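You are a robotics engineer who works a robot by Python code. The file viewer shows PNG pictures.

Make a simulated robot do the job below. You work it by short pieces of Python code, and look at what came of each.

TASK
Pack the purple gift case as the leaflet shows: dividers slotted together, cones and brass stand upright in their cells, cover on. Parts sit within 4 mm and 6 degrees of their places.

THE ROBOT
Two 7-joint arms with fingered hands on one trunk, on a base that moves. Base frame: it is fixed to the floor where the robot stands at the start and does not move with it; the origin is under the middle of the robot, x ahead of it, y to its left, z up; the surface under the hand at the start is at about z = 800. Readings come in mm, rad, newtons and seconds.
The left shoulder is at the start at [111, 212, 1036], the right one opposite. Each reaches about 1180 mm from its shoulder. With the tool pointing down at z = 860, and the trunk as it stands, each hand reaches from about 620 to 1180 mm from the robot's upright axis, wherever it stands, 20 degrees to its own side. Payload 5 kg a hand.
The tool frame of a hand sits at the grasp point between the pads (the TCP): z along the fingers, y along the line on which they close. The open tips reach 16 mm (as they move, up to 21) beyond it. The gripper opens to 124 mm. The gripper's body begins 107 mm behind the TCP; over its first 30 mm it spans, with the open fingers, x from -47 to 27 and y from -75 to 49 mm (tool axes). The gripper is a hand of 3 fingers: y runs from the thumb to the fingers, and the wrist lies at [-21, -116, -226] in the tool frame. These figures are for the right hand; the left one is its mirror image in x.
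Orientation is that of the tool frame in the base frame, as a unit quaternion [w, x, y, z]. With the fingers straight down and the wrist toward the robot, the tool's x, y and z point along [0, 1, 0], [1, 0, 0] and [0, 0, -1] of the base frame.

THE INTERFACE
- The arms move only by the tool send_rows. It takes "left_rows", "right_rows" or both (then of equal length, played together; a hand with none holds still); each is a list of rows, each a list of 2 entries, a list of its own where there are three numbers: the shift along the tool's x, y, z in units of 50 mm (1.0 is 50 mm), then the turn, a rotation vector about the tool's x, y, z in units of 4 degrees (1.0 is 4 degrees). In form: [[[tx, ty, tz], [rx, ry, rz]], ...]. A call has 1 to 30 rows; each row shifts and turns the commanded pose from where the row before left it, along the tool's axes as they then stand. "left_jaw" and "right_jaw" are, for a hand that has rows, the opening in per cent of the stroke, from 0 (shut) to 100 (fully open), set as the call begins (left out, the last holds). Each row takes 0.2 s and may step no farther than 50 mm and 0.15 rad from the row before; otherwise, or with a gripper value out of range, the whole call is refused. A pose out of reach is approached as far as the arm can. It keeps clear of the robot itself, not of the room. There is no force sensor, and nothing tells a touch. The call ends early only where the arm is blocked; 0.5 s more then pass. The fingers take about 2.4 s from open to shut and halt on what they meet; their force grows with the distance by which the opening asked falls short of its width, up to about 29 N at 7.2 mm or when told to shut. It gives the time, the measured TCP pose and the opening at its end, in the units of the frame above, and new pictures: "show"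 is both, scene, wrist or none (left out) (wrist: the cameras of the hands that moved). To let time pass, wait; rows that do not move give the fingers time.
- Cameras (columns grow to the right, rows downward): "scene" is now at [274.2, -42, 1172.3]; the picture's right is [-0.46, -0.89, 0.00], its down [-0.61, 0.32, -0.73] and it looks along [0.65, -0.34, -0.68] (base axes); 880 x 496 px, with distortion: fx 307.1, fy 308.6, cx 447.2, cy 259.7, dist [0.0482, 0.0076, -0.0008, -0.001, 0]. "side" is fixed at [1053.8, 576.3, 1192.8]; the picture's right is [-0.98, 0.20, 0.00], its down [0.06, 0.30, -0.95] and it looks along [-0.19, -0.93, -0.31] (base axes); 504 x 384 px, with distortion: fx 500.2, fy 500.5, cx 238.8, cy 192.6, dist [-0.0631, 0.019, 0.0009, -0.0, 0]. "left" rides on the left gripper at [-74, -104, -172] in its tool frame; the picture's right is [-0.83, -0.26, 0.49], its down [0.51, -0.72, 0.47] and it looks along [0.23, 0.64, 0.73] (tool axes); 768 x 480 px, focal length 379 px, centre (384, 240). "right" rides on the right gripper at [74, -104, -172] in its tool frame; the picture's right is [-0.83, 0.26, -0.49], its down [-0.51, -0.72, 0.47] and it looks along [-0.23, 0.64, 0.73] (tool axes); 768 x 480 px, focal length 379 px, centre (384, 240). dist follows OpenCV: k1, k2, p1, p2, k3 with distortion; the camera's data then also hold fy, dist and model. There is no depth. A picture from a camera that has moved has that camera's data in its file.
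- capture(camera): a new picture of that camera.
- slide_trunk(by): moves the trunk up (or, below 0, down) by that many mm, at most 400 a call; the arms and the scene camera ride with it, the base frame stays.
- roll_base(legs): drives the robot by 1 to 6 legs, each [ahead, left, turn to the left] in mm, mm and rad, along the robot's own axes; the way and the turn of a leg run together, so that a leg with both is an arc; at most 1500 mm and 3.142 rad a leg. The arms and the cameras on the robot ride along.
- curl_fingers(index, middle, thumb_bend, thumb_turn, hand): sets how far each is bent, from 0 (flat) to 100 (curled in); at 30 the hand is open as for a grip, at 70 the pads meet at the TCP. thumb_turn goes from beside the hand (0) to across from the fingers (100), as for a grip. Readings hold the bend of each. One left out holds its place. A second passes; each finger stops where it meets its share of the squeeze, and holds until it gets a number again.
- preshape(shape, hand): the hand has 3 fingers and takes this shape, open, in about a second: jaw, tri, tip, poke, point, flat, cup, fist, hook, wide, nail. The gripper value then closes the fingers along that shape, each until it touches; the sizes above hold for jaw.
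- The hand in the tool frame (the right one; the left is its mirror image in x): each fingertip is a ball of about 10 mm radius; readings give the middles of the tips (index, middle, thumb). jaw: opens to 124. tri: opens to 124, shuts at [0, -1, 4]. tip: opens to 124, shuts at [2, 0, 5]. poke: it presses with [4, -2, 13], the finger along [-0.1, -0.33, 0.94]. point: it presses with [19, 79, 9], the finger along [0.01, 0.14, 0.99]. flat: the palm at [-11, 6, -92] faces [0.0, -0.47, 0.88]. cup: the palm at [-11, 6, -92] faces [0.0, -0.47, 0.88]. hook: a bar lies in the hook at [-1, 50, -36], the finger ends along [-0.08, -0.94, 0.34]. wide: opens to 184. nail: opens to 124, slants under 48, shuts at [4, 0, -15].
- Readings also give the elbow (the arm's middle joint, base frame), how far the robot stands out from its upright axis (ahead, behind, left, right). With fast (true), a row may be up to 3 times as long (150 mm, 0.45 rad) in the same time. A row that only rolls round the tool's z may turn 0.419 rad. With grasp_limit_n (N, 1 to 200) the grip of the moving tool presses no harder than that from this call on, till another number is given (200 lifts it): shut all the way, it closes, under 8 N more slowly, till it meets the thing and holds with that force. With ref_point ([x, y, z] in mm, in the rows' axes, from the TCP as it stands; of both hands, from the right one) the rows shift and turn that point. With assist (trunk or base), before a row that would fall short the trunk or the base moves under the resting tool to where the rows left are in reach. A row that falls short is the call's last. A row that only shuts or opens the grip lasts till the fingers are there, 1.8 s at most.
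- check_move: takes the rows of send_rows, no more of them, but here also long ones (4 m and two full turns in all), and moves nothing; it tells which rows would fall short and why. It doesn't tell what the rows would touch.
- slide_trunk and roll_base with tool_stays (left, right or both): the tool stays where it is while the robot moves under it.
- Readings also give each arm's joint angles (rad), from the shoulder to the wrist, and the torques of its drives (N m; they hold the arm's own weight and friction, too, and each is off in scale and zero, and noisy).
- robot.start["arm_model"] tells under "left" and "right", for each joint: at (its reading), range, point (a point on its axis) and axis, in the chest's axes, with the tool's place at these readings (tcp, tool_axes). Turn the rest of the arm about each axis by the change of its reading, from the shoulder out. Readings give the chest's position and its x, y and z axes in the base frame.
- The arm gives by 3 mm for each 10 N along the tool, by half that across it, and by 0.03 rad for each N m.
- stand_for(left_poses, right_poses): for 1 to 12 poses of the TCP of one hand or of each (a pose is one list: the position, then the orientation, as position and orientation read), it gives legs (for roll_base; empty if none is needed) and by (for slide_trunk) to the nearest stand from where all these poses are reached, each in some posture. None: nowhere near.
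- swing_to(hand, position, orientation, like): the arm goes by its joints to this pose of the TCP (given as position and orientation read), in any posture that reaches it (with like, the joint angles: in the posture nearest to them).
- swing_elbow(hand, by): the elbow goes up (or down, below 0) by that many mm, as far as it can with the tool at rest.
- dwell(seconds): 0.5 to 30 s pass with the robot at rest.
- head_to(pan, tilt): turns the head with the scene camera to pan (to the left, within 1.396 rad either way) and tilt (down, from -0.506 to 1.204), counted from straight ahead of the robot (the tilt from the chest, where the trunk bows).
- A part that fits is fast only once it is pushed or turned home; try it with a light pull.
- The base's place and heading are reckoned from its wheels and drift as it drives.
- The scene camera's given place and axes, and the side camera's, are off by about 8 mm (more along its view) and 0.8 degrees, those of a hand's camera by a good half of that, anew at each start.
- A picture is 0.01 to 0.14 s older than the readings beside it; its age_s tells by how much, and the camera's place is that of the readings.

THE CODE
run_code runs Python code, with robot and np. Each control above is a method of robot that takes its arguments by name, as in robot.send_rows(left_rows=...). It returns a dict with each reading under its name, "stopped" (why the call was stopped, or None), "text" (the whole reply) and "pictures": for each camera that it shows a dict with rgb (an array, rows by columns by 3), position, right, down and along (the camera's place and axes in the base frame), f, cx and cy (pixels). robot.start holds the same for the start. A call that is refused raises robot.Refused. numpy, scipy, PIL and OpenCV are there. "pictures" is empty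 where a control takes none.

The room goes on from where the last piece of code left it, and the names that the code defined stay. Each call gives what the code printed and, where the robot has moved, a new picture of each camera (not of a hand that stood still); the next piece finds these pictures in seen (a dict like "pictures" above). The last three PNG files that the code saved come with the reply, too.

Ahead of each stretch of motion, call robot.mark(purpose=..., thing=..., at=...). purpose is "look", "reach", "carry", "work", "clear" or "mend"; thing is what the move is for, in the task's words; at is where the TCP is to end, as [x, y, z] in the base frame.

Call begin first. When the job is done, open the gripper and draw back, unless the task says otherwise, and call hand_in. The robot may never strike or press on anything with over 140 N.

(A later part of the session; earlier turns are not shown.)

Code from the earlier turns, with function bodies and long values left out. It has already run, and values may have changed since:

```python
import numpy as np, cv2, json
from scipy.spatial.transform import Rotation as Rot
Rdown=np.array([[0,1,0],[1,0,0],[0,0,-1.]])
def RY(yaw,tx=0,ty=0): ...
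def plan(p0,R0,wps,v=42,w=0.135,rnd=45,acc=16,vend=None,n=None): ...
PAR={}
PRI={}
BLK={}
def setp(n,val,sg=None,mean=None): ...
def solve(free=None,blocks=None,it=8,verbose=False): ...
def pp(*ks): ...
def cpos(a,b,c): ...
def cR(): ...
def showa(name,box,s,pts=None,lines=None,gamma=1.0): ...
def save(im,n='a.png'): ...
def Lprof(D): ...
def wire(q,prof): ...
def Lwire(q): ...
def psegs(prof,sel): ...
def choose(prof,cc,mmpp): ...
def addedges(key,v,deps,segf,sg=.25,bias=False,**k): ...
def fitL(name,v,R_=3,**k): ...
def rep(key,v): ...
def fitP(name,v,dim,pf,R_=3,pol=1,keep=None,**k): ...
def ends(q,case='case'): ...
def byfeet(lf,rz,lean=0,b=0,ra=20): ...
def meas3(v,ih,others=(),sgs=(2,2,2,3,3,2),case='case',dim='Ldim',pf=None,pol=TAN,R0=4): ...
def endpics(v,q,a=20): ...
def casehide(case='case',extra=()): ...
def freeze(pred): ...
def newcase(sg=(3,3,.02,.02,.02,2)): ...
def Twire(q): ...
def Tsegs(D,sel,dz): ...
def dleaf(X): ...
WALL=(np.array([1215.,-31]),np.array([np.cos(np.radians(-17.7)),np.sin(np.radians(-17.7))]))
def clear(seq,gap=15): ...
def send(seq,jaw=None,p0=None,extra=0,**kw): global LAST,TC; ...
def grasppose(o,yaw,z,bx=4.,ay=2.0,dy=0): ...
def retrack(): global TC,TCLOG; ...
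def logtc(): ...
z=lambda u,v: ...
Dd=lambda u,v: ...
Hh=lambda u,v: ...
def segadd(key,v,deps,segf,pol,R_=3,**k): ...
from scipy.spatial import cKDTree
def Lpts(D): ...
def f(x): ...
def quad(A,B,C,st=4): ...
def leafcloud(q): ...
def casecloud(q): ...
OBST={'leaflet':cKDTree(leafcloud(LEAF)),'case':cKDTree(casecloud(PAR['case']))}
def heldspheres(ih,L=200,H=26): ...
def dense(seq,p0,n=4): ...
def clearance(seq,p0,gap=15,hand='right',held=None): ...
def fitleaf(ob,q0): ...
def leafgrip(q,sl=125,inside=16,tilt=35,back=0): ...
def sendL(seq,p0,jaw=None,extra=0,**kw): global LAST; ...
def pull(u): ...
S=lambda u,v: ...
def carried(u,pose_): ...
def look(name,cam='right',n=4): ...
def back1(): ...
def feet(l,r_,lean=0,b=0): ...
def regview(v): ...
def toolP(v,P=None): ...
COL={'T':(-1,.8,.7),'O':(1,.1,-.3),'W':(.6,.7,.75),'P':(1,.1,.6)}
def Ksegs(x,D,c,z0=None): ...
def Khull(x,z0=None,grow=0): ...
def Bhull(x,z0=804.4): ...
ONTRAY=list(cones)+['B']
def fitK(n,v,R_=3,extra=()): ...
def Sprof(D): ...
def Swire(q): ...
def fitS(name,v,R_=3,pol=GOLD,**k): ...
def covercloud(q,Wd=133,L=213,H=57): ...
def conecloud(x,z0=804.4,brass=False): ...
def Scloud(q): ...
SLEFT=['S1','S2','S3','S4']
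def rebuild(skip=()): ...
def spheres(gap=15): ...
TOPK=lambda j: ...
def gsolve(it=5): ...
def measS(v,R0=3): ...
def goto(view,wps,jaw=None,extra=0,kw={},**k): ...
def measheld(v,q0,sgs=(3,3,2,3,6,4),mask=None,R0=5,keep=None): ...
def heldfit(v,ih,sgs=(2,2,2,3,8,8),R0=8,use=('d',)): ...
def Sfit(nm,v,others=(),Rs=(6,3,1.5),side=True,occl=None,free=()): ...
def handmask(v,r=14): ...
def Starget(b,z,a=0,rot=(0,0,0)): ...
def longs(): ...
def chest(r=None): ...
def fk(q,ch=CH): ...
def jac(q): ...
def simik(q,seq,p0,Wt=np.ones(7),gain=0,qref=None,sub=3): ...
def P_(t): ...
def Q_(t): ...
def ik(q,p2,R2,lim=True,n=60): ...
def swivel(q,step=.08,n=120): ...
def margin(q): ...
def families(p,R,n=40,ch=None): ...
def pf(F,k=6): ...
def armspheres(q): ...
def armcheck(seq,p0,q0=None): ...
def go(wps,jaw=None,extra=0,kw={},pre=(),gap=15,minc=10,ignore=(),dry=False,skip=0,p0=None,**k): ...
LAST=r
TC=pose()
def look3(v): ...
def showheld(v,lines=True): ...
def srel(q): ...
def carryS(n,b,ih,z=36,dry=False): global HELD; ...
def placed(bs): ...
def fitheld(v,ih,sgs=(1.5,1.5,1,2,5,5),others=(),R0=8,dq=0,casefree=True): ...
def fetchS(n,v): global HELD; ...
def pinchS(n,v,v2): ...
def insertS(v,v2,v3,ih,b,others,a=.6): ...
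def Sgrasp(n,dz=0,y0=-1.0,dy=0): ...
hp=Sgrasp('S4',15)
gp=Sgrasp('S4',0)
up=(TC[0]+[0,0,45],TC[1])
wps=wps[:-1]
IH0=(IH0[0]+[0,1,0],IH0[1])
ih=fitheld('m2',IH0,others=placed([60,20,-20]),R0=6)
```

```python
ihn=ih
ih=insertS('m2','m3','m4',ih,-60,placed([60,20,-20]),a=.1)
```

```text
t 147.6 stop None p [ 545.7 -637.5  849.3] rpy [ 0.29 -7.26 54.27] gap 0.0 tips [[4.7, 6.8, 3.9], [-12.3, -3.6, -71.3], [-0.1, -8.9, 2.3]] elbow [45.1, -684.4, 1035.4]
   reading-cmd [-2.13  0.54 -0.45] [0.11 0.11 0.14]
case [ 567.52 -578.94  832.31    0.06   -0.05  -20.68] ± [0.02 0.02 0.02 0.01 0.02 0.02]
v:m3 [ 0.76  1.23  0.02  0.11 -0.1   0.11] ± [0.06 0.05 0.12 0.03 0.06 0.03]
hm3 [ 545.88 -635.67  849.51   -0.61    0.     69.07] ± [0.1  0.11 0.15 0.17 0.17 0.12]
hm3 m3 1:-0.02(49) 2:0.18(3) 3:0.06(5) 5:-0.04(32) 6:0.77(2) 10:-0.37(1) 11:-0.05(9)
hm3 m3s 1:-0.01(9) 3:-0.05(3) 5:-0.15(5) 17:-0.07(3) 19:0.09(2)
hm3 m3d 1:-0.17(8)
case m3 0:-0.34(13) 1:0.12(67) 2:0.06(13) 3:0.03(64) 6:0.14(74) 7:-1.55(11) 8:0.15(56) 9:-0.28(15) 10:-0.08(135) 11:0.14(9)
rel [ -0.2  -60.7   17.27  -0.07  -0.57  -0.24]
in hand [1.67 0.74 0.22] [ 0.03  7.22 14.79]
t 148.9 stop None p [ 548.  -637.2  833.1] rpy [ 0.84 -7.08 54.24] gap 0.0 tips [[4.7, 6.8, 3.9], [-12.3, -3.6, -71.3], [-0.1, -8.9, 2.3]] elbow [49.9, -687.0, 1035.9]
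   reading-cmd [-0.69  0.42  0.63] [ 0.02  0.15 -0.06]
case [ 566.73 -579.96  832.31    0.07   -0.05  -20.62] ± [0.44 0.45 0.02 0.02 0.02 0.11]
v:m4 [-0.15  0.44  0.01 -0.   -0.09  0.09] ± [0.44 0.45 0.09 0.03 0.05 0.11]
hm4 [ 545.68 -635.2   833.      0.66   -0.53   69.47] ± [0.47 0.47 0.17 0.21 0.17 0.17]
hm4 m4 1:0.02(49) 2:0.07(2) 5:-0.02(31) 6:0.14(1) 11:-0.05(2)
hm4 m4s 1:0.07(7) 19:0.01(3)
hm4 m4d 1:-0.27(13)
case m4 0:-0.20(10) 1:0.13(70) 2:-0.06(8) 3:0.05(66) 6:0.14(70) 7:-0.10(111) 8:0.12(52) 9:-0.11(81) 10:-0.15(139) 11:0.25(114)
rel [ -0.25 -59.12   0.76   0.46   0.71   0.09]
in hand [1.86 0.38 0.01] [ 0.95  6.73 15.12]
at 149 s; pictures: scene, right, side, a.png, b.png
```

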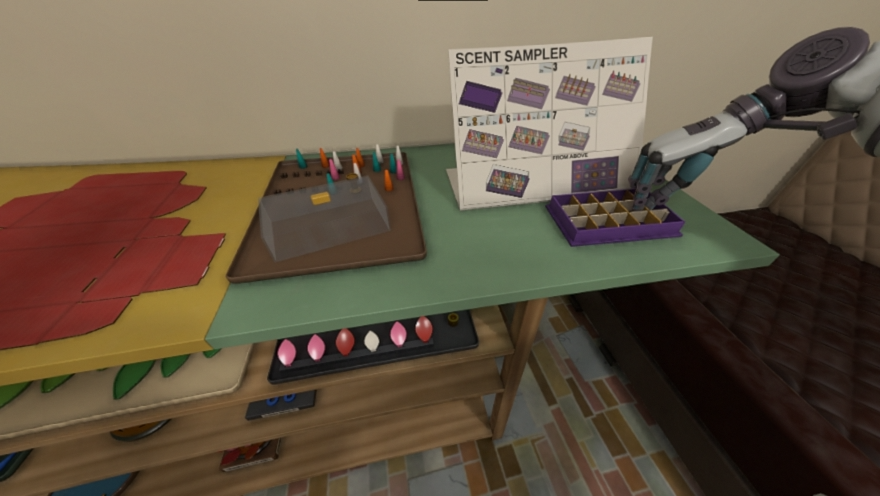

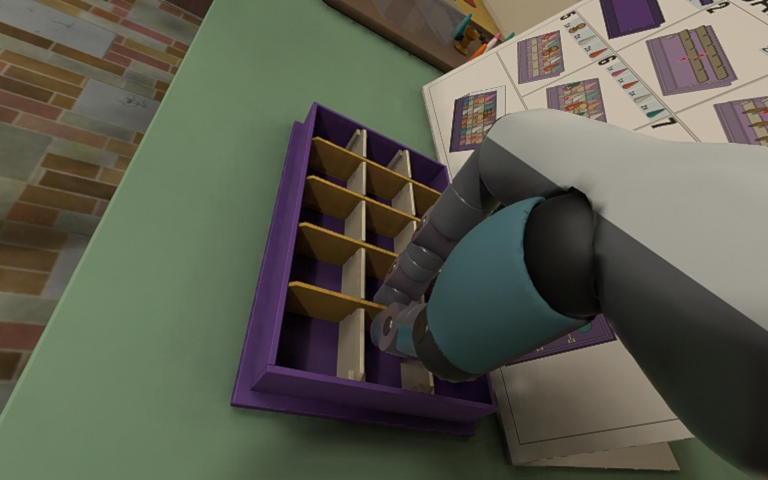

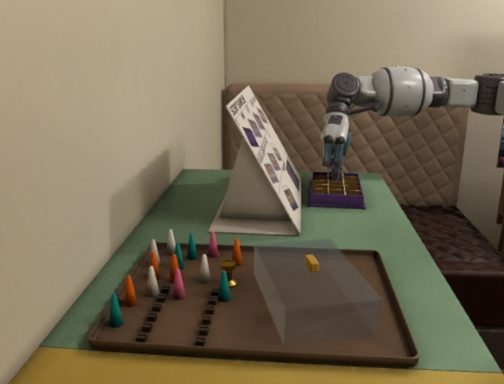

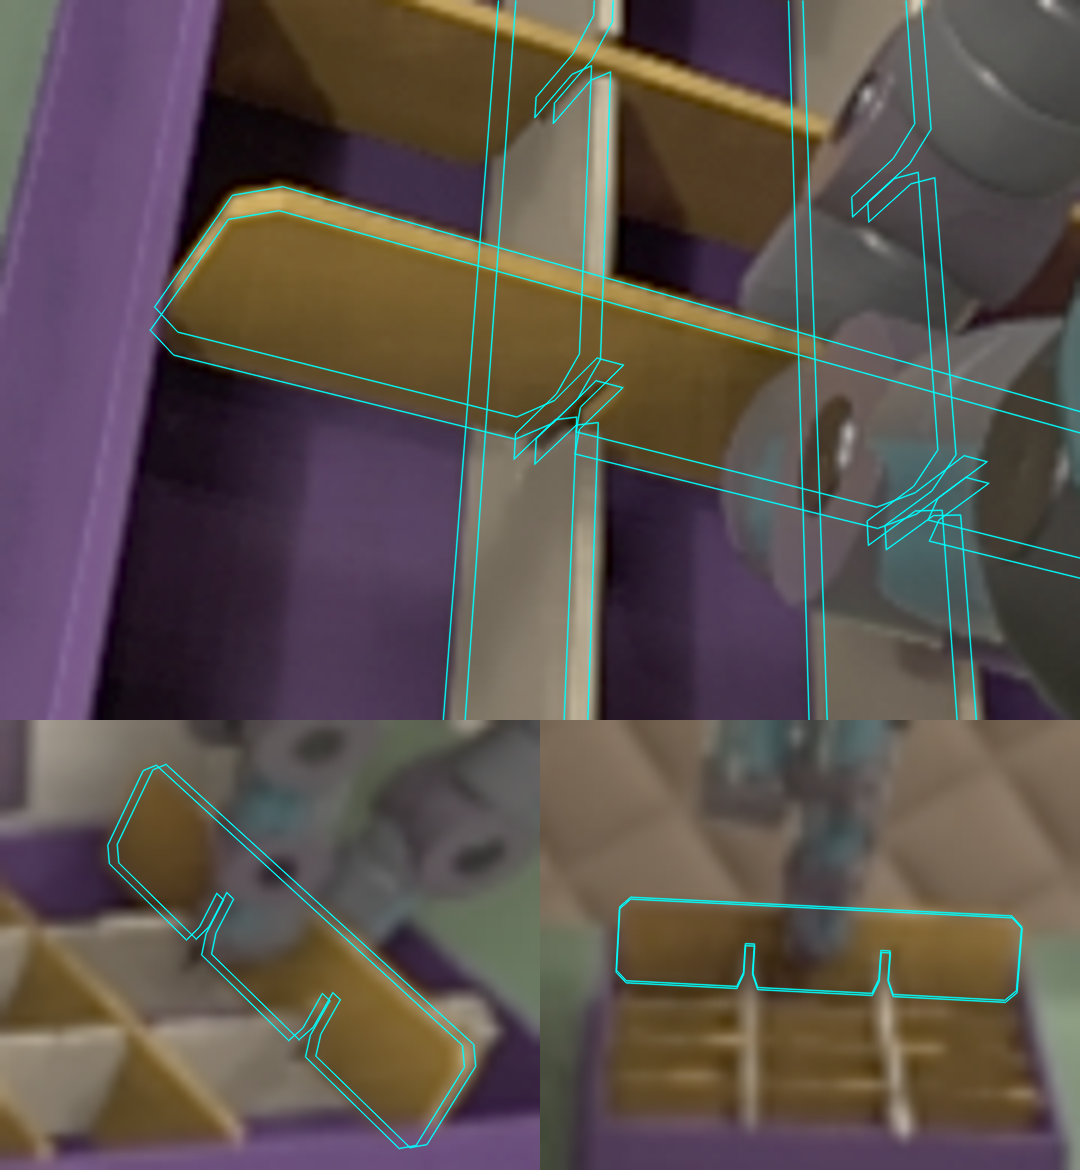

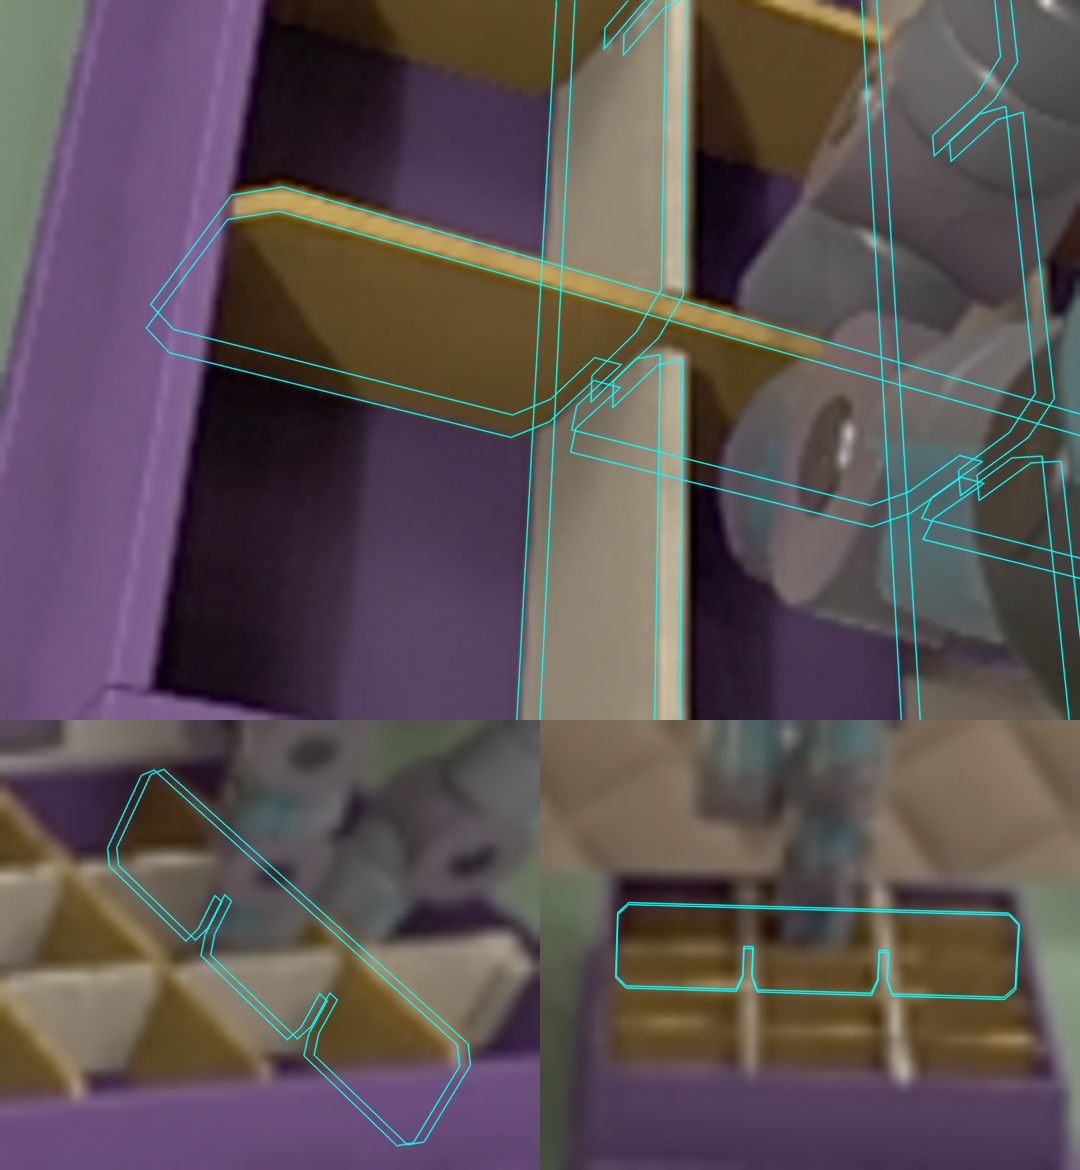

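```python
print(PAR['Kdim'],ONTRAY,PAR['kB'])
# resting heights of the placed dividers in view m4
for b in (60,20,-20):
    nm=f'p{b}'; setp(nm,np.r_[cpos(0,b,-.5),0,0,PAR['case'][5]+90],(.5,.5,2,.3,.3,.3))
    for R_ in (2.5,1.5):
        for v in ('m4',): fitS(nm,v,R_,keep=TOPK)
        solve(free=[nm])
    rep(nm,'m4'); print(b,srel(PAR[nm]))
save(showa('m4',(220,90,520,440),3.2,gamma=.6),'a.png')
```

```text
[806.9   45.31   9.94   3.07] ['T1', 'O1', 'W1', 'O2', 'W2', 'W3', 'P1', 'O3', 'T2', 'T3', 'P2', 'W4', 'T4', 'O4', 'B'] [ 928.78 -151.11]
p60 m4 1:0.02(84) 2:0.09(1) 3:-0.01(7)
60 [-0.12 60.06  0.38 -0.09  0.21 -0.2 ]
p20 m4 1:0.06(69) 2:-0.41(2) 3:0.24(10)
20 [-0.19 20.05  0.29 -0.09  0.14 -0.12]
p-20 m4 1:0.03(53) 2:-0.01(2) 3:-0.03(9)
-20 [ -0.24 -19.85   0.73  -0.09   0.03  -0.1 ]
at 149 s; pictures: a.png
```

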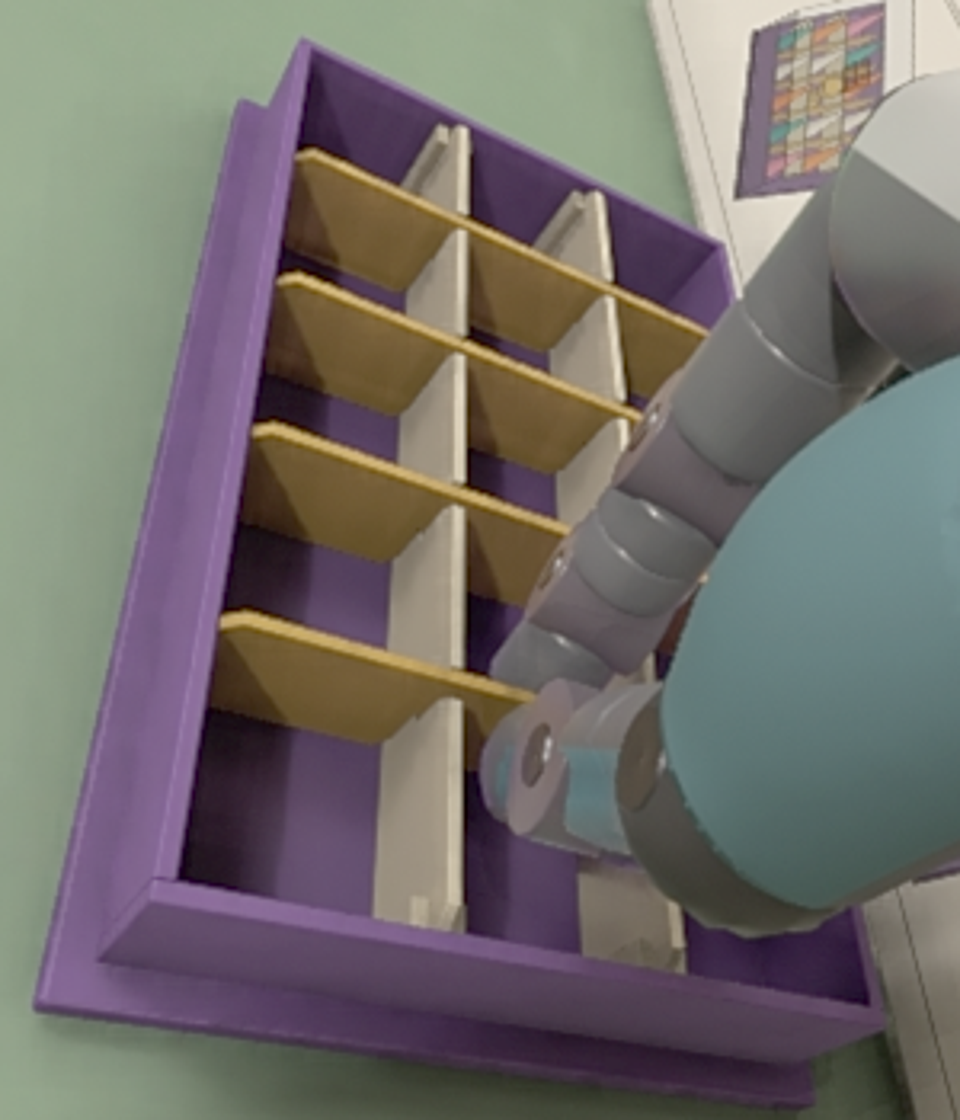

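```python
import time
CELLS=[(40,80,'P'),(40,40,'T'),(40,0,'O'),(40,-40,'W'),(40,-80,'T'),(0,80,'O'),(0,40,'W'),(0,0,'B'),(0,-40,'W'),(0,-80,'O'),(-40,80,'T'),(-40,40,'W'),(-40,0,'O'),(-40,-40,'T'),(-40,-80,'P')]
ZG=847.7
def Kgrasp(n,yaw,dz=0,off=(1.8,-1.0)):
    R=RY(yaw); return np.r_[PAR['k'+n][:2],ZG+dz]-R[:,0]*off[0]-R[:,1]*off[1],R
TREE={n:cKDTree(conecloud(PAR['k'+n],brass=n=='B')) for n in ONTRAY}
t0=time.time()
# arm posture for each cone and yaw, by simulating the way from the case
qc=np.array(LAST['right_joint angles']); pc=(cpos(0,0,60),RY(24))
qc=simik(qc,plan(*TC,[pc]),TC,sub=2)[-1]; print('q at case',qc)
TAB={}
for n in ONTRAY:
    for yaw in range(-60,71,10):
        g=Kgrasp(n,yaw); S_=spheres(20); X=g[0]+S_[:,:3]@g[1].T
        d={k:(T.query(X)[0]-S_[:,3]).min() for k,T in TREE.items() if k!=n}
        fx={k:(OBST[k].query(X)[0]-S_[:,3]).min() for k in ('leaflet','cover')}; fx['wall']=(-(X[:,:2]-WALL[0])@WALL[1]-12-S_[:,3]).min()
        TAB[n,yaw]=(d,fx)
print(time.time()-t0)
for n in ONTRAY:
    print(n,' '.join('%4d/%-3d'%(min(TAB[n,y][0].values()),min(TAB[n,y][1].values())) for y in range(-60,71,10)))
```

```text
q at case [ 2.2   1.81 -1.36  1.97  1.81 -1.1  -0.28]
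0.9865028858184814
T1   30/40    33/38    37/36    41/31    42/27    39/25    36/23    33/23    27/24    22/27    16/31    12/36     9/22     9/1  
O1   30/43    28/40    25/38    22/34    19/30    15/27    10/26     5/26     0/27    -1/30     0/33     3/38     7/25    13/4  
W1   11/69     6/66     1/64     0/60     0/56     3/53     7/52     7/52     4/53     1/55     1/59     4/64     8/50    10/30 
O2    6/57     2/55    -1/52    -2/48     0/44     2/41     8/40    11/40     7/41     5/44     6/48     9/52    12/39     8/18 
W2   10/44     5/41     2/39     0/34     2/30     6/28    11/26    17/26    16/24    11/23     8/29     7/39     9/25    12/5  
W3    4/63     1/60     0/58     3/54     7/38    12/18    18/-1    21/-18   20/-28   17/-24   14/-9    13/9     13/10    16/12 
P1   13/94     9/89     5/84     2/80     2/78     4/76     8/76    12/78    16/80    18/84    17/89    18/94    16/94    11/73 
O3    8/96     3/91     0/86    -2/82    -1/80     2/79     5/78     9/78    14/75    15/62    13/55    11/54     7/60     3/57 
T2   13/89     9/86     6/83     4/80     5/76     8/73    12/62    15/43     9/26     4/14     1/9      0/13     1/25     5/42 
T3    8/79     5/77     4/77     5/79     3/68     0/48    -2/29    -1/9      1/-9     6/-26    4/-34    3/-26    4/-9     7/5  
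P2    9/56     9/57    11/60    10/64     5/70     1/57    -1/39    -1/21     1/3      6/-14   10/-32   13/-49   17/-47   20/-28
W4    0/51    -1/46    -3/42    -4/39    -3/36    -1/35     0/35     3/36     6/39     9/44    13/50    16/43    19/41    19/46 
T4   14/29    18/24    21/21    25/18    29/16    26/15    22/15    19/16    16/18    13/21    10/25     8/30     7/35     6/41 
O4   15/6     15/10    16/15    18/20    22/26    26/32    30/37    34/40    37/43    35/36    32/18    29/0     27/-14   27/-24
B    8/17     4/12     0/9     -1/6      0/4      2/3      7/3     10/4     14/6     17/9     17/13    13/18    10/23     8/29
at 149 s; pictures: none, as the robot has not moved
```

```python
def path_to(n,yaw,ycase=24):
    g=Kgrasp(n,yaw); dy=yaw-ycase
    far=g[0][1]<-215
    w1=(np.array([665,-345,925.]),RY(ycase+dy*.45))
    w2=(np.array([790,-215 if not far else -225,935.]),RY(ycase+dy*.85))
    return [w1,w2,(g[0]+[0,0,72],g[1])]
rebuild()
ARM={}; t0=time.time()
for n in ONTRAY:
    for yaw in range(-60,71,10):
        if min(TAB[n,yaw][1].values())<14: continue
        seq=plan(*pc,path_to(n,yaw)+[Kgrasp(n,yaw)],v=48,w=.149)
        a=armcheck(seq,pc,q0=qc); c=clearance(seq,pc,20); ARM[n,yaw]=(a,c['leaflet'].min(),len(seq))
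    print(n,' '.join(('%d:%d/%.2f/%d/%d'%(y,ARM[n,y][0]['clear'],ARM[n,y][0]['margin'],ARM[n,y][0]['elbow_z'],ARM[n,y][1])) for y in range(-60,71,10) if (n,y) in ARM))
print(time.time()-t0)
```

```text
T1 -60:108/0.03/1043/67 -50:109/0.02/1043/68 -40:107/0.22/1043/69 -30:106/0.31/1043/71 -20:109/0.32/1039/72 -10:114/0.34/1036/73 0:107/0.35/1034/75 10:97/0.37/1033/76 20:85/0.39/1034/78 30:74/0.40/1037/80 40:63/0.04/1044/81 50:53/0.15/1044/83 60:45/0.21/1044/79
O1 -60:108/0.03/1043/67 -50:110/0.13/1043/68 -40:114/0.22/1040/69 -30:116/0.31/1036/71 -20:107/0.32/1033/72 -10:91/0.34/1030/73 0:77/0.35/1028/75 10:65/0.37/1027/76 20:55/0.39/1026/78 30:49/0.40/1027/80 40:44/0.42/1031/82 50:36/0.21/1044/77 60:29/0.23/1044/68
W1 -60:113/0.03/1040/67 -50:116/0.13/1037/68 -40:111/0.22/1034/69 -30:96/0.31/1031/71 -20:82/0.32/1028/72 -10:70/0.34/1026/73 0:58/0.35/1024/75 10:47/0.37/1022/76 20:34/0.39/1021/78 30:23/0.40/1020/80 40:15/0.42/1021/82 50:12/0.44/1024/71 60:17/0.46/1032/62 70:18/0.14/1044/56
O2 -60:99/0.04/1037/67 -50:84/0.13/1034/68 -40:72/0.22/1031/69 -30:61/0.31/1028/71 -20:50/0.32/1026/72 -10:37/0.34/1023/73 0:24/0.35/1022/75 10:13/0.37/1020/77 20:1/0.39/1019/69 30:-9/0.40/1018/62 40:-19/0.42/1019/56 50:-27/0.44/1023/49 60:-28/0.46/1031/44 70:-10/0.04/1044/41
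W2 -60:62/0.04/1036/64 -50:52/0.14/1032/65 -40:41/0.24/1029/67 -30:29/0.31/1026/68 -20:20/0.32/1024/69 -10:11/0.34/1022/68 0:3/0.35/1020/49 10:-7/0.37/1019/34 20:-21/0.39/1018/25 30:-34/0.40/1018/23 40:-46/0.42/1019/29 50:-49/0.44/1024/30 60:-55/0.46/1033/28
W3 -60:34/0.05/1031/64 -50:29/0.15/1028/65 -40:26/0.24/1025/67 -30:25/0.31/1023/59 -20:19/0.32/1021/39 -10:9/0.34/1019/18
P1 -60:110/0.03/1035/67 -50:115/0.13/1033/68 -40:115/0.22/1031/69 -30:106/0.31/1028/71 -20:94/0.32/1026/72 -10:83/0.34/1024/73 0:73/0.35/1022/75 10:62/0.37/1020/76 20:49/0.39/1019/78 30:37/0.40/1018/80 40:26/0.42/1017/82 50:17/0.44/1017/82 60:13/0.46/1019/72 70:15/0.48/1025/64
O3 -60:104/0.03/1033/67 -50:93/0.13/1031/68 -40:84/0.22/1028/69 -30:75/0.31/1026/71 -20:66/0.32/1024/72 -10:54/0.34/1022/73 0:43/0.35/1020/75 10:32/0.37/1018/76 20:21/0.39/1017/76 30:10/0.40/1016/63 40:0/0.42/1015/55 50:-11/0.44/1016/54 60:-20/0.46/1019/51 70:-23/0.48/1025/47
T2 -60:73/0.04/1031/64 -50:68/0.14/1029/65 -40:59/0.23/1026/67 -30:51/0.31/1024/68 -20:44/0.32/1022/70 -10:37/0.34/1020/71 0:31/0.35/1018/62 10:20/0.37/1017/43 20:7/0.39/1016/26 30:-5/0.40/1015/14 60:-44/0.46/1018/26 70:-44/0.48/1024/31
T3 -60:58/0.05/1027/64 -50:54/0.14/1026/65 -40:52/0.24/1024/67 -30:50/0.31/1022/68 -20:50/0.32/1020/68 -10:42/0.34/1018/49 0:28/0.35/1017/29
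P2 -60:69/0.04/1024/64 -50:70/0.14/1023/65 -40:71/0.23/1022/67 -30:73/0.31/1020/68 -20:71/0.32/1019/69 -10:56/0.34/1017/57 0:39/0.35/1016/40 10:21/0.37/1015/22
W4 -60:110/0.03/1028/67 -50:103/0.12/1027/68 -40:97/0.22/1025/70 -30:92/0.31/1024/71 -20:84/0.32/1022/72 -10:75/0.34/1020/73 0:66/0.35/1018/75 10:58/0.37/1017/76 20:48/0.39/1016/78 30:38/0.40/1015/66 40:26/0.42/1013/53 50:13/0.44/1012/44 60:2/0.46/1013/42 70:-9/0.48/1015/47
T4 -60:113/0.02/1028/67 -50:114/0.11/1027/68 -40:117/0.21/1026/69 -30:117/0.31/1025/71 -20:113/0.32/1023/72 -10:109/0.34/1022/73 0:102/0.35/1020/75 10:91/0.37/1019/76 20:80/0.39/1018/78 30:68/0.40/1017/80 40:56/0.42/1015/82 50:44/0.44/1014/83 60:34/0.46/1013/85 70:26/0.48/1014/79
O4 -40:101/0.23/1021/67 -30:101/0.31/1020/68 -20:101/0.32/1019/69 -10:100/0.34/1017/71 0:90/0.35/1016/72 10:72/0.37/1015/73 20:54/0.39/1015/55 30:36/0.40/1013/37 40:17/0.42/1012/18
B -60:116/0.02/1025/67 50:38/0.44/1012/59 60:25/0.46/1011/52 70:13/0.48/1011/50
96.88314819335938
at 149 s; pictures: none, as the robot has not moved
```

```python
from functools import lru_cache
def best_yaw(n,rem):
    out=[]
    for y in range(-40,61,10):
        if (n,y) not in ARM: continue
        a,cl,_=ARM[n,y]
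        if a['margin']<.22 or a['clear']<25 or cl<25: continue
        d,fx=TAB[n,y]; c=min([d[k] for k in rem if k!=n]+[30]); 
        cost=np.exp(-(c-8)/4)+np.exp(-(min(fx.values())-15)/6)+np.exp(-(a['clear']-30)/12)+np.exp(-(cl-30)/10)+((y-15)/70)**2*.3+(a['margin']<.3)*.2
        out.append((cost,y,c))
    return min(out) if out else (1e3,0,0)
@lru_cache(None)
def dp(rem):
    i=15-len(rem)
    if i==15: return 0,()
    best=(1e9,())
    for n in rem:
        if n[0]!=CELLS[i][2]: continue
        c,y,cl=best_yaw(n,rem) if n!='B' else (3*('W4' in rem)+3*('T4' in rem),50,0)
        c2,rest=dp(tuple(k for k in rem if k!=n))
        if c+c2<best[0]: best=(c+c2,((n,y,round(cl),round(c,2)),)+rest)
    return best
ORDER=dp(tuple(ONTRAY)); print(ORDER[0])
for (n,y,cl,c),cell in zip(ORDER[1],CELLS): print(cell,n,y,cl,c,(ARM[n,y][0]['clear'],ARM[n,y][0]['margin'],ARM[n,y][1],round(min(TAB[n,y][1].values()))))
```

```text
9.935645059951757
(40, 80, 'P') P2 -30 10 0.77 (73, 0.31, np.int64(68), 65)
(40, 40, 'T') T3 -10 13 0.84 (42, 0.34, np.int64(49), 49)
(40, 0, 'O') O1 -30 22 0.21 (116, 0.31, np.int64(71), 35)
(40, -40, 'W') W4 30 10 1.19 (38, 0.4, np.int64(66), 44)
(40, -80, 'T') T4 30 13 0.66 (68, 0.4, np.int64(80), 22)
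(0, 80, 'O') O3 10 11 1.38 (32, 0.37, np.int64(76), 79)
(0, 40, 'W') W3 -30 30 1.7 (25, 0.31, np.int64(59), 54)
(0, 0, 'B') B 50 0 0 (38, 0.44, np.int64(59), 18)
(0, -40, 'W') W1 10 13 0.53 (47, 0.37, np.int64(76), 52)
(0, -80, 'O') O2 -30 30 0.22 (61, 0.31, np.int64(71), 49)
(-40, 80, 'T') T2 0 12 1.3 (31, 0.35, np.int64(62), 62)
(-40, 40, 'W') W2 -40 30 0.83 (41, 0.24, np.int64(67), 39)
(-40, 0, 'O') O4 10 30 0.06 (72, 0.37, np.int64(73), 41)
(-40, -40, 'T') T1 30 30 0.18 (74, 0.4, np.int64(80), 27)
(-40, -80, 'P') P1 0 30 0.06 (73, 0.35, np.int64(75), 77)
at 149 s; pictures: none, as the robot has not moved
```

```python
PLAN=[(n,y,c) for (n,y,_,_),c in zip(ORDER[1],CELLS)]
INCASE={}
def rebuild2(skip=()):
    rebuild(skip)
    if INCASE: OBST['packed']=cKDTree(np.vstack([conecloud(cpos(a,b,0),z0=PAR['case'][2]-27.5,brass=n=='B') for n,(a,b) in INCASE.items()]))
def toward(n,yaw,dz=17,lift=45):
    y0=Rot.from_matrix(TC[1]@Rdown.T).as_euler('xyz',degrees=True)[2]
    hp=Kgrasp(n,yaw,dz); w=path_to(n,yaw,y0)
    return [(TC[0]+[0,0,lift],TC[1]),w[0],w[1],(hp[0]+[0,0,48],hp[1]),hp]
def measK(v,n,R0=4):
    look(v); PRI['k'+n]=(PAR['k'+n].copy(),np.array([1.,1.]))
    for R_ in (R0,2,1.5):
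        for k in ONTRAY:
            if k!='B' and np.linalg.norm(PAR['k'+k]-PAR['k'+n])<160: fitK(k,v,R_)
        solve(free=['v:'+v,'k'+n],blocks=lambda k:k[1]==v)
    p,R=toolP(v); pp('v:'+v,'k'+n); rep('k'+n,v); e=R.T@(np.r_[PAR['k'+n],852.2]-p); print('tip in tool',e); return e
def showK(v,lines=None,box=(280,240,480,440),s=5):
    return showa(v,box,s,lines=[l for k in ONTRAY for l in (Bhull if k=='B' else Khull)(PAR['k'+k])]+(lines or []),gamma=.7)
HELD=None; rebuild2(skip=('P2',))
wps=toward('P2',-30); go(wps,dry=True,skip=2,gap=20)
robot.mark(purpose='clear',thing='short divider',at=[float(x) for x in wps[0][0]])
send([TC],jaw=7)
robot.mark(purpose='reach',thing='pink cone',at=[float(x) for x in Kgrasp('P2',-30)[0]])
go(wps,jaw=16,skip=2,gap=20,minc=8); logtc()
e=measK('n0','P2'); save(showK('n0'),'a.png')
```

```text
rows 20 {'leaflet': 71, 'case': 35, 'cover': 70, 'cones': 14, 'wall': 133} 
 arm {'near': 'leaflet', 'clear': 83, 'margin': 0.36, 'err': 0.0, 'dq': 0.23, 'elbow_z': 1037, 'q': array([ 2.26,  0.75, -1.47,  1.53,  0.95, -1.49,  1.29])}
t 150.4 stop None p [ 548.1 -637.3  833.4] rpy [ 0.63 -7.15 54.14] gap 10.0 tips [[3.5, 14.1, 4.0], [-12.5, -2.8, -61.1], [0.9, -14.3, 3.2]] elbow [49.9, -687.0, 1035.9]
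   reading-cmd [-0.59  0.32  0.93] [-0.05 -0.06 -0.18]
rows 20 {'leaflet': 71, 'case': 35, 'cover': 70, 'cones': 14, 'wall': 133} 
 arm {'near': 'leaflet', 'clear': 83, 'margin': 0.36, 'err': 0.0, 'dq': 0.23, 'elbow_z': 1037, 'q': array([ 2.26,  0.75, -1.47,  1.53,  0.95, -1.49,  1.29])}
t 154.8 stop None p [ 934.9 -269.1  866.6] rpy [ -0.21  -0.14 -29.9 ] gap 18.7 tips [[2.0, 20.1, 5.4], [-13.2, -3.3, -56.4], [0.4, -21.1, 4.1]] elbow [484.2, -510.4, 1051.5]
   reading-cmd [ 0.26 -0.28  1.9 ] [-0.26 -0.02  0.1 ]
   q [2.274, 0.749, -1.501, 1.524, 0.965, -1.484, 1.297]
v:n0 [-0.37 -0.55  0.44  0.15 -0.31 -0.04] ± [0.04 0.05 0.09 0.05 0.05 0.02]
kP2 [ 934.61 -266.89] ± [0.06 0.09]
kP2 n0 0:0.13(3) 1:0.41(22) 2:-1.11(4) 3:-0.36(4) 4:0.79(4) 5:0.76(4)
tip in tool [ 2.45 -0.41 14.06]
at 155 s; pictures: scene, right, side, a.png
```

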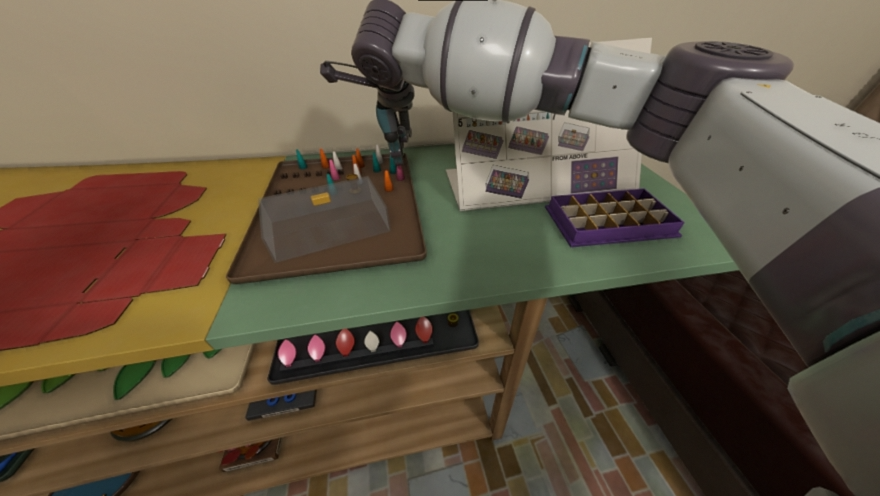

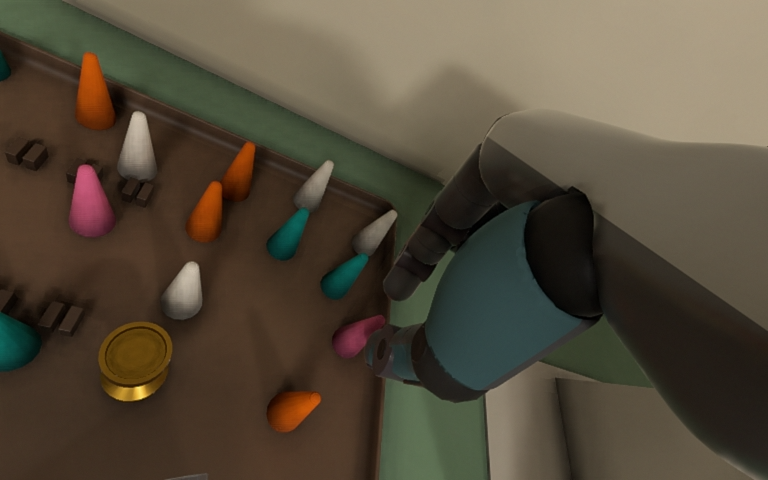

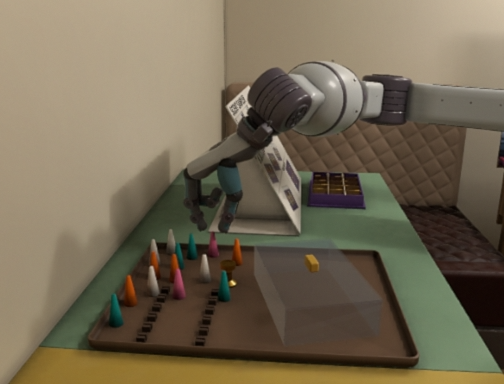

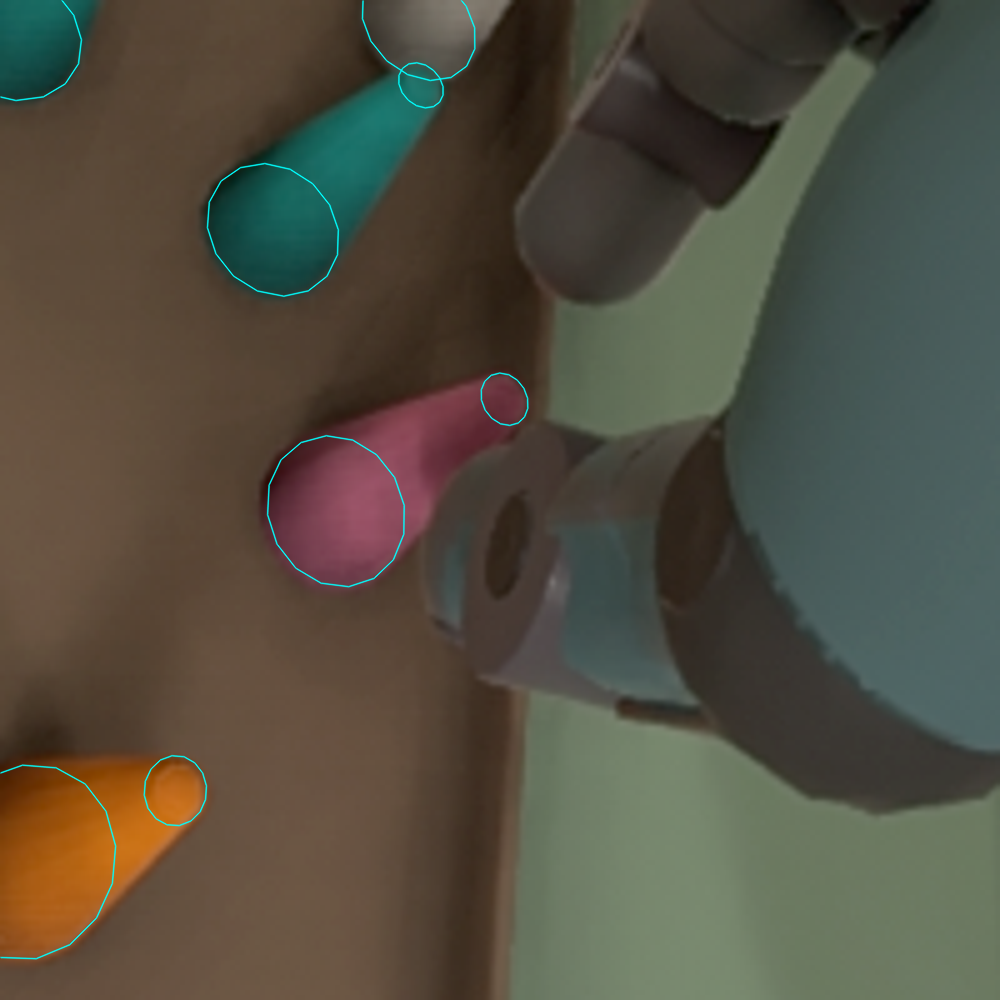

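```python
def Kgrasp(n,yaw,dz=0,off=(1.9,-.5)):
    R=RY(yaw); return np.r_[PAR['k'+n][:2],ZG+dz]-R[:,0]*off[0]-R[:,1]*off[1],R
goto('n0',[Kgrasp('P2',-30)],v=12,acc=8)
r=send([TC],jaw=0,grasp_limit_n=8)
e=measK('n1','P2'); save(showK('n1'),'a.png')
save(showa('n0',(80,300,200,420),8,gamma=.7),'b.png')
```

```text
t 156.0 stop None p [ 934.1 -268.3  846.9] rpy [ -0.27  -0.24 -29.9 ] gap 18.7 tips [[2.0, 20.1, 5.4], [-13.2, -3.3, -56.4], [0.4, -21.1, 4.1]] elbow [487.3, -510.7, 1043.1]
   reading-cmd [-0.94  0.13  0.54] [-0.32 -0.21  0.19]
t 157.1 stop None p [ 935.4 -268.3  845.4] rpy [ -0.21  -0.14 -29.9 ] gap 5.0 tips [[3.2, 10.3, 5.0], [-12.6, -5.3, -59.4], [0.2, -13.8, 3.0]] elbow [487.3, -510.7, 1043.1]
   reading-cmd [ 0.36  0.13 -0.96] [-0.22 -0.15  0.19]
v:n1 [-0.31  0.19  0.47  0.34 -0.36 -0.01] ± [0.03 0.03 0.08 0.04 0.04 0.02]
kP2 [ 934.81 -266.37] ± [0.06 0.08]
kP2 n1 1:0.21(18) 2:-1.44(4) 3:-0.43(5) 4:0.60(5) 5:1.21(4)
tip in tool [ 2.55 -1.16 -5.5 ]
at 157 s; pictures: scene, right, side, a.png, b.png
```

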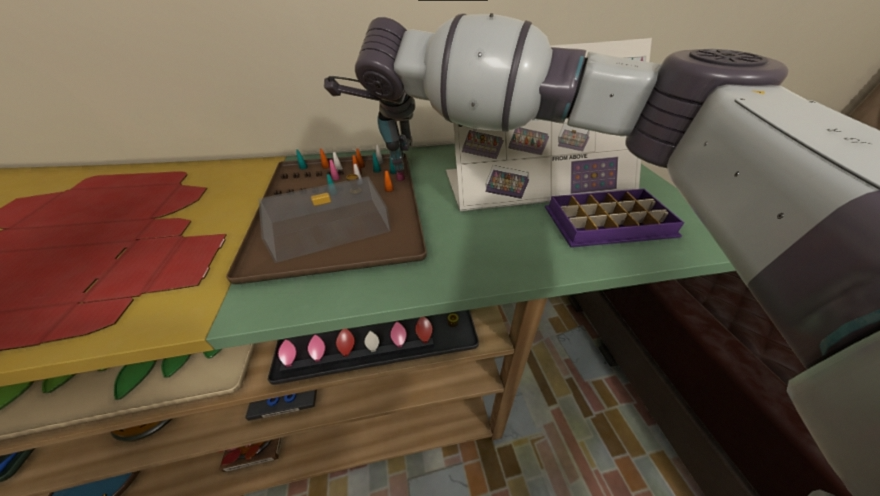

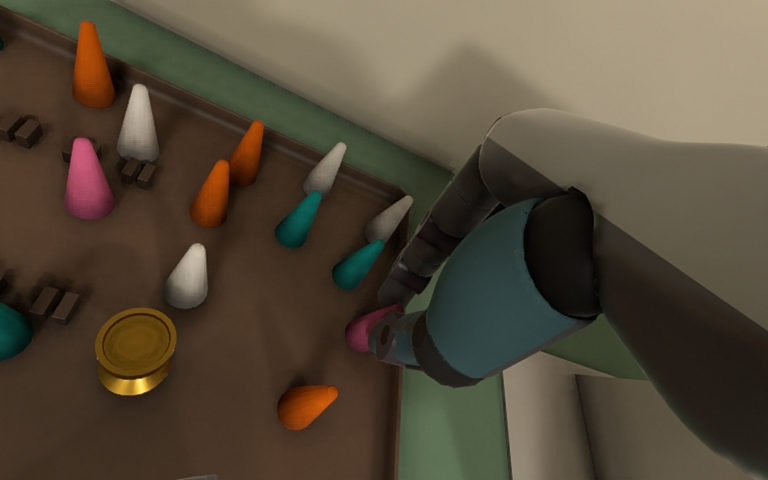

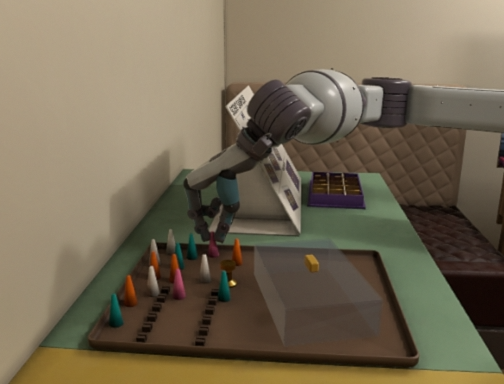

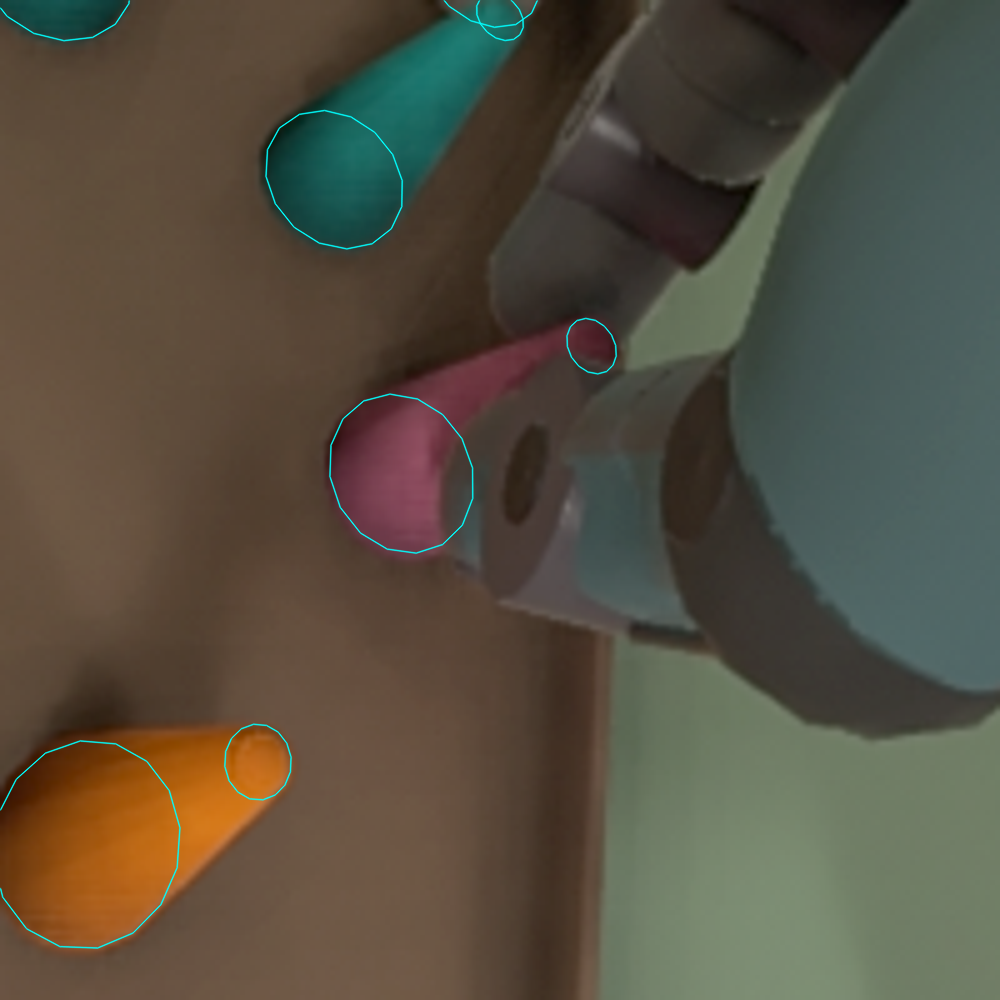

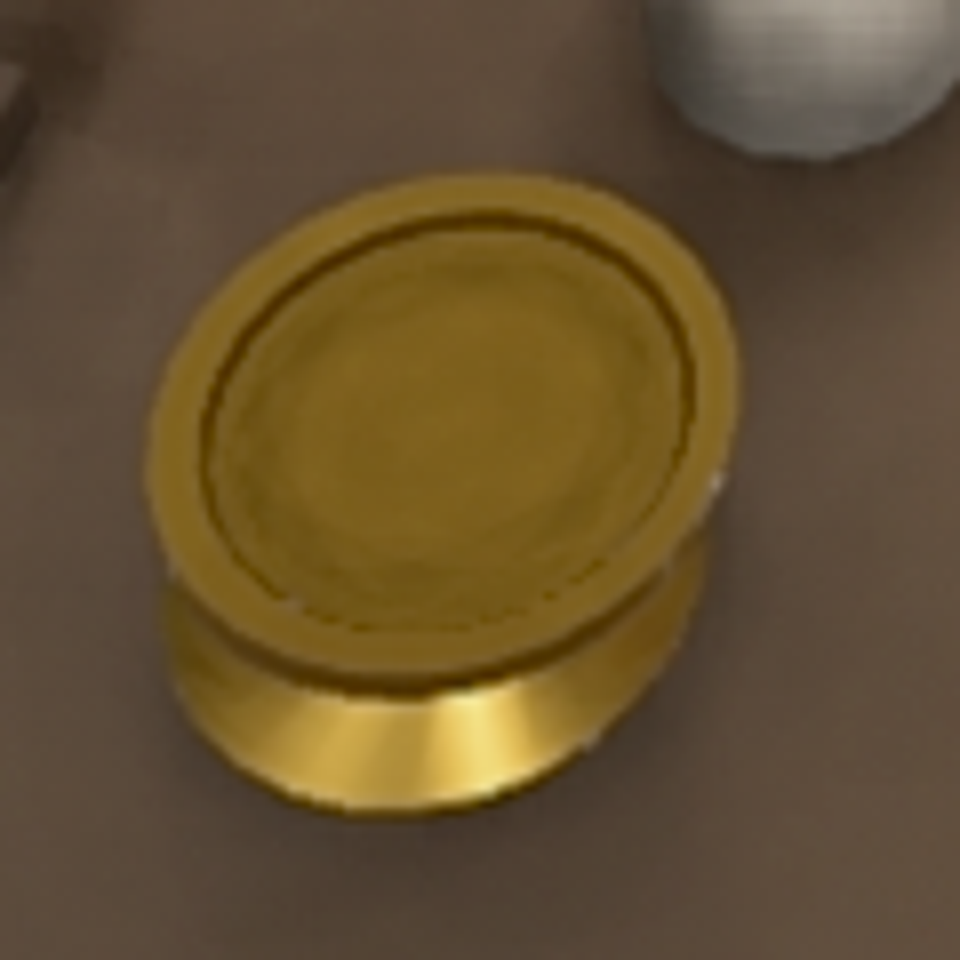

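```python
print(COL,PRI['Kdim'])
old=PAR['Kdim'].copy(); VK=['m0','m1','n0','n1','l0','l1']
setp('Kdim',[805.3,46.9,10.2,3.0],[2,2,1,.5])
for k in ONTRAY: PRI['k'+k]=(PAR['k'+k].copy(),np.array([1.5,1.5]))
for R_ in (2.5,1.5):
    for v in VK:
        for k in ONTRAY:
            if k!='B' and not (k=='P2' and v=='n1'): fitK(k,v,R_)
    BLK.pop(('kP2','n1'),None)
    solve(free=['Kdim']+['k'+k for k in ONTRAY if k!='B']+['v:'+v for v in VK],blocks=lambda k:k[1] in VK and k[0][0] in 'kS',it=4)
pp('Kdim',*['v:'+v for v in VK]); print({k:np.round(PAR['k'+k],1).tolist() for k in ONTRAY})
save(showK('n1',box=(40,10,440,440),s=2.6),'a.png')
```

```text
{'T': (-1, 0.8, 0.7), 'O': (1, 0.1, -0.3), 'W': (0.6, 0.7, 0.75), 'P': (1, 0.1, 0.6)} (array([805. ,  48. ,  10.3,   3. ]), array([3, 3, 1, 1]))
Kdim [806.59  45.5   10.22   3.03] ± [0.35 0.09 0.02 0.02]
v:m0 [-0.09 -0.18  0.21  0.05  0.02 -0.28] ± [0.06 0.05 0.13 0.06 0.05 0.03]
v:m1 [-1.14 -1.29  0.59  0.08 -0.06 -0.27] ± [0.06 0.04 0.12 0.06 0.05 0.03]
v:n0 [-0.25  0.29  0.39  0.14 -0.12 -0.26] ± [0.12 0.09 0.16 0.04 0.04 0.03]
v:n1 [-0.25  1.04  0.37  0.09 -0.17 -0.21] ± [0.11 0.08 0.15 0.04 0.04 0.03]
v:l0 [-0.07 -0.01 -1.07 -0.15  0.03 -0.06] ± [0.04 0.04 0.11 0.05 0.05 0.03]
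v:l1 [-0.21 -0.61 -0.6  -0.57 -0.14 -0.17] ± [0.04 0.04 0.11 0.06 0.04 0.03]
{'T1': [1106.3, -63.5], 'O1': [1086.1, -116.8], 'W1': [1050.6, -141.4], 'O2': [1044.9, -198.1], 'W2': [1043.1, -249.8], 'W3': [1009.3, -292.9], 'P1': [1011.1, -123.8], 'O3': [1012.3, -179.3], 'T2': [1002.3, -227.9], 'T3': [974.3, -263.1], 'P2': [934.7, -266.1], 'W4': [963.5, -168.8], 'T4': [943.3, -102.5], 'O4': [898.7, -222.1], 'B': [928.8, -151.1]}
at 157 s; pictures: a.png
```

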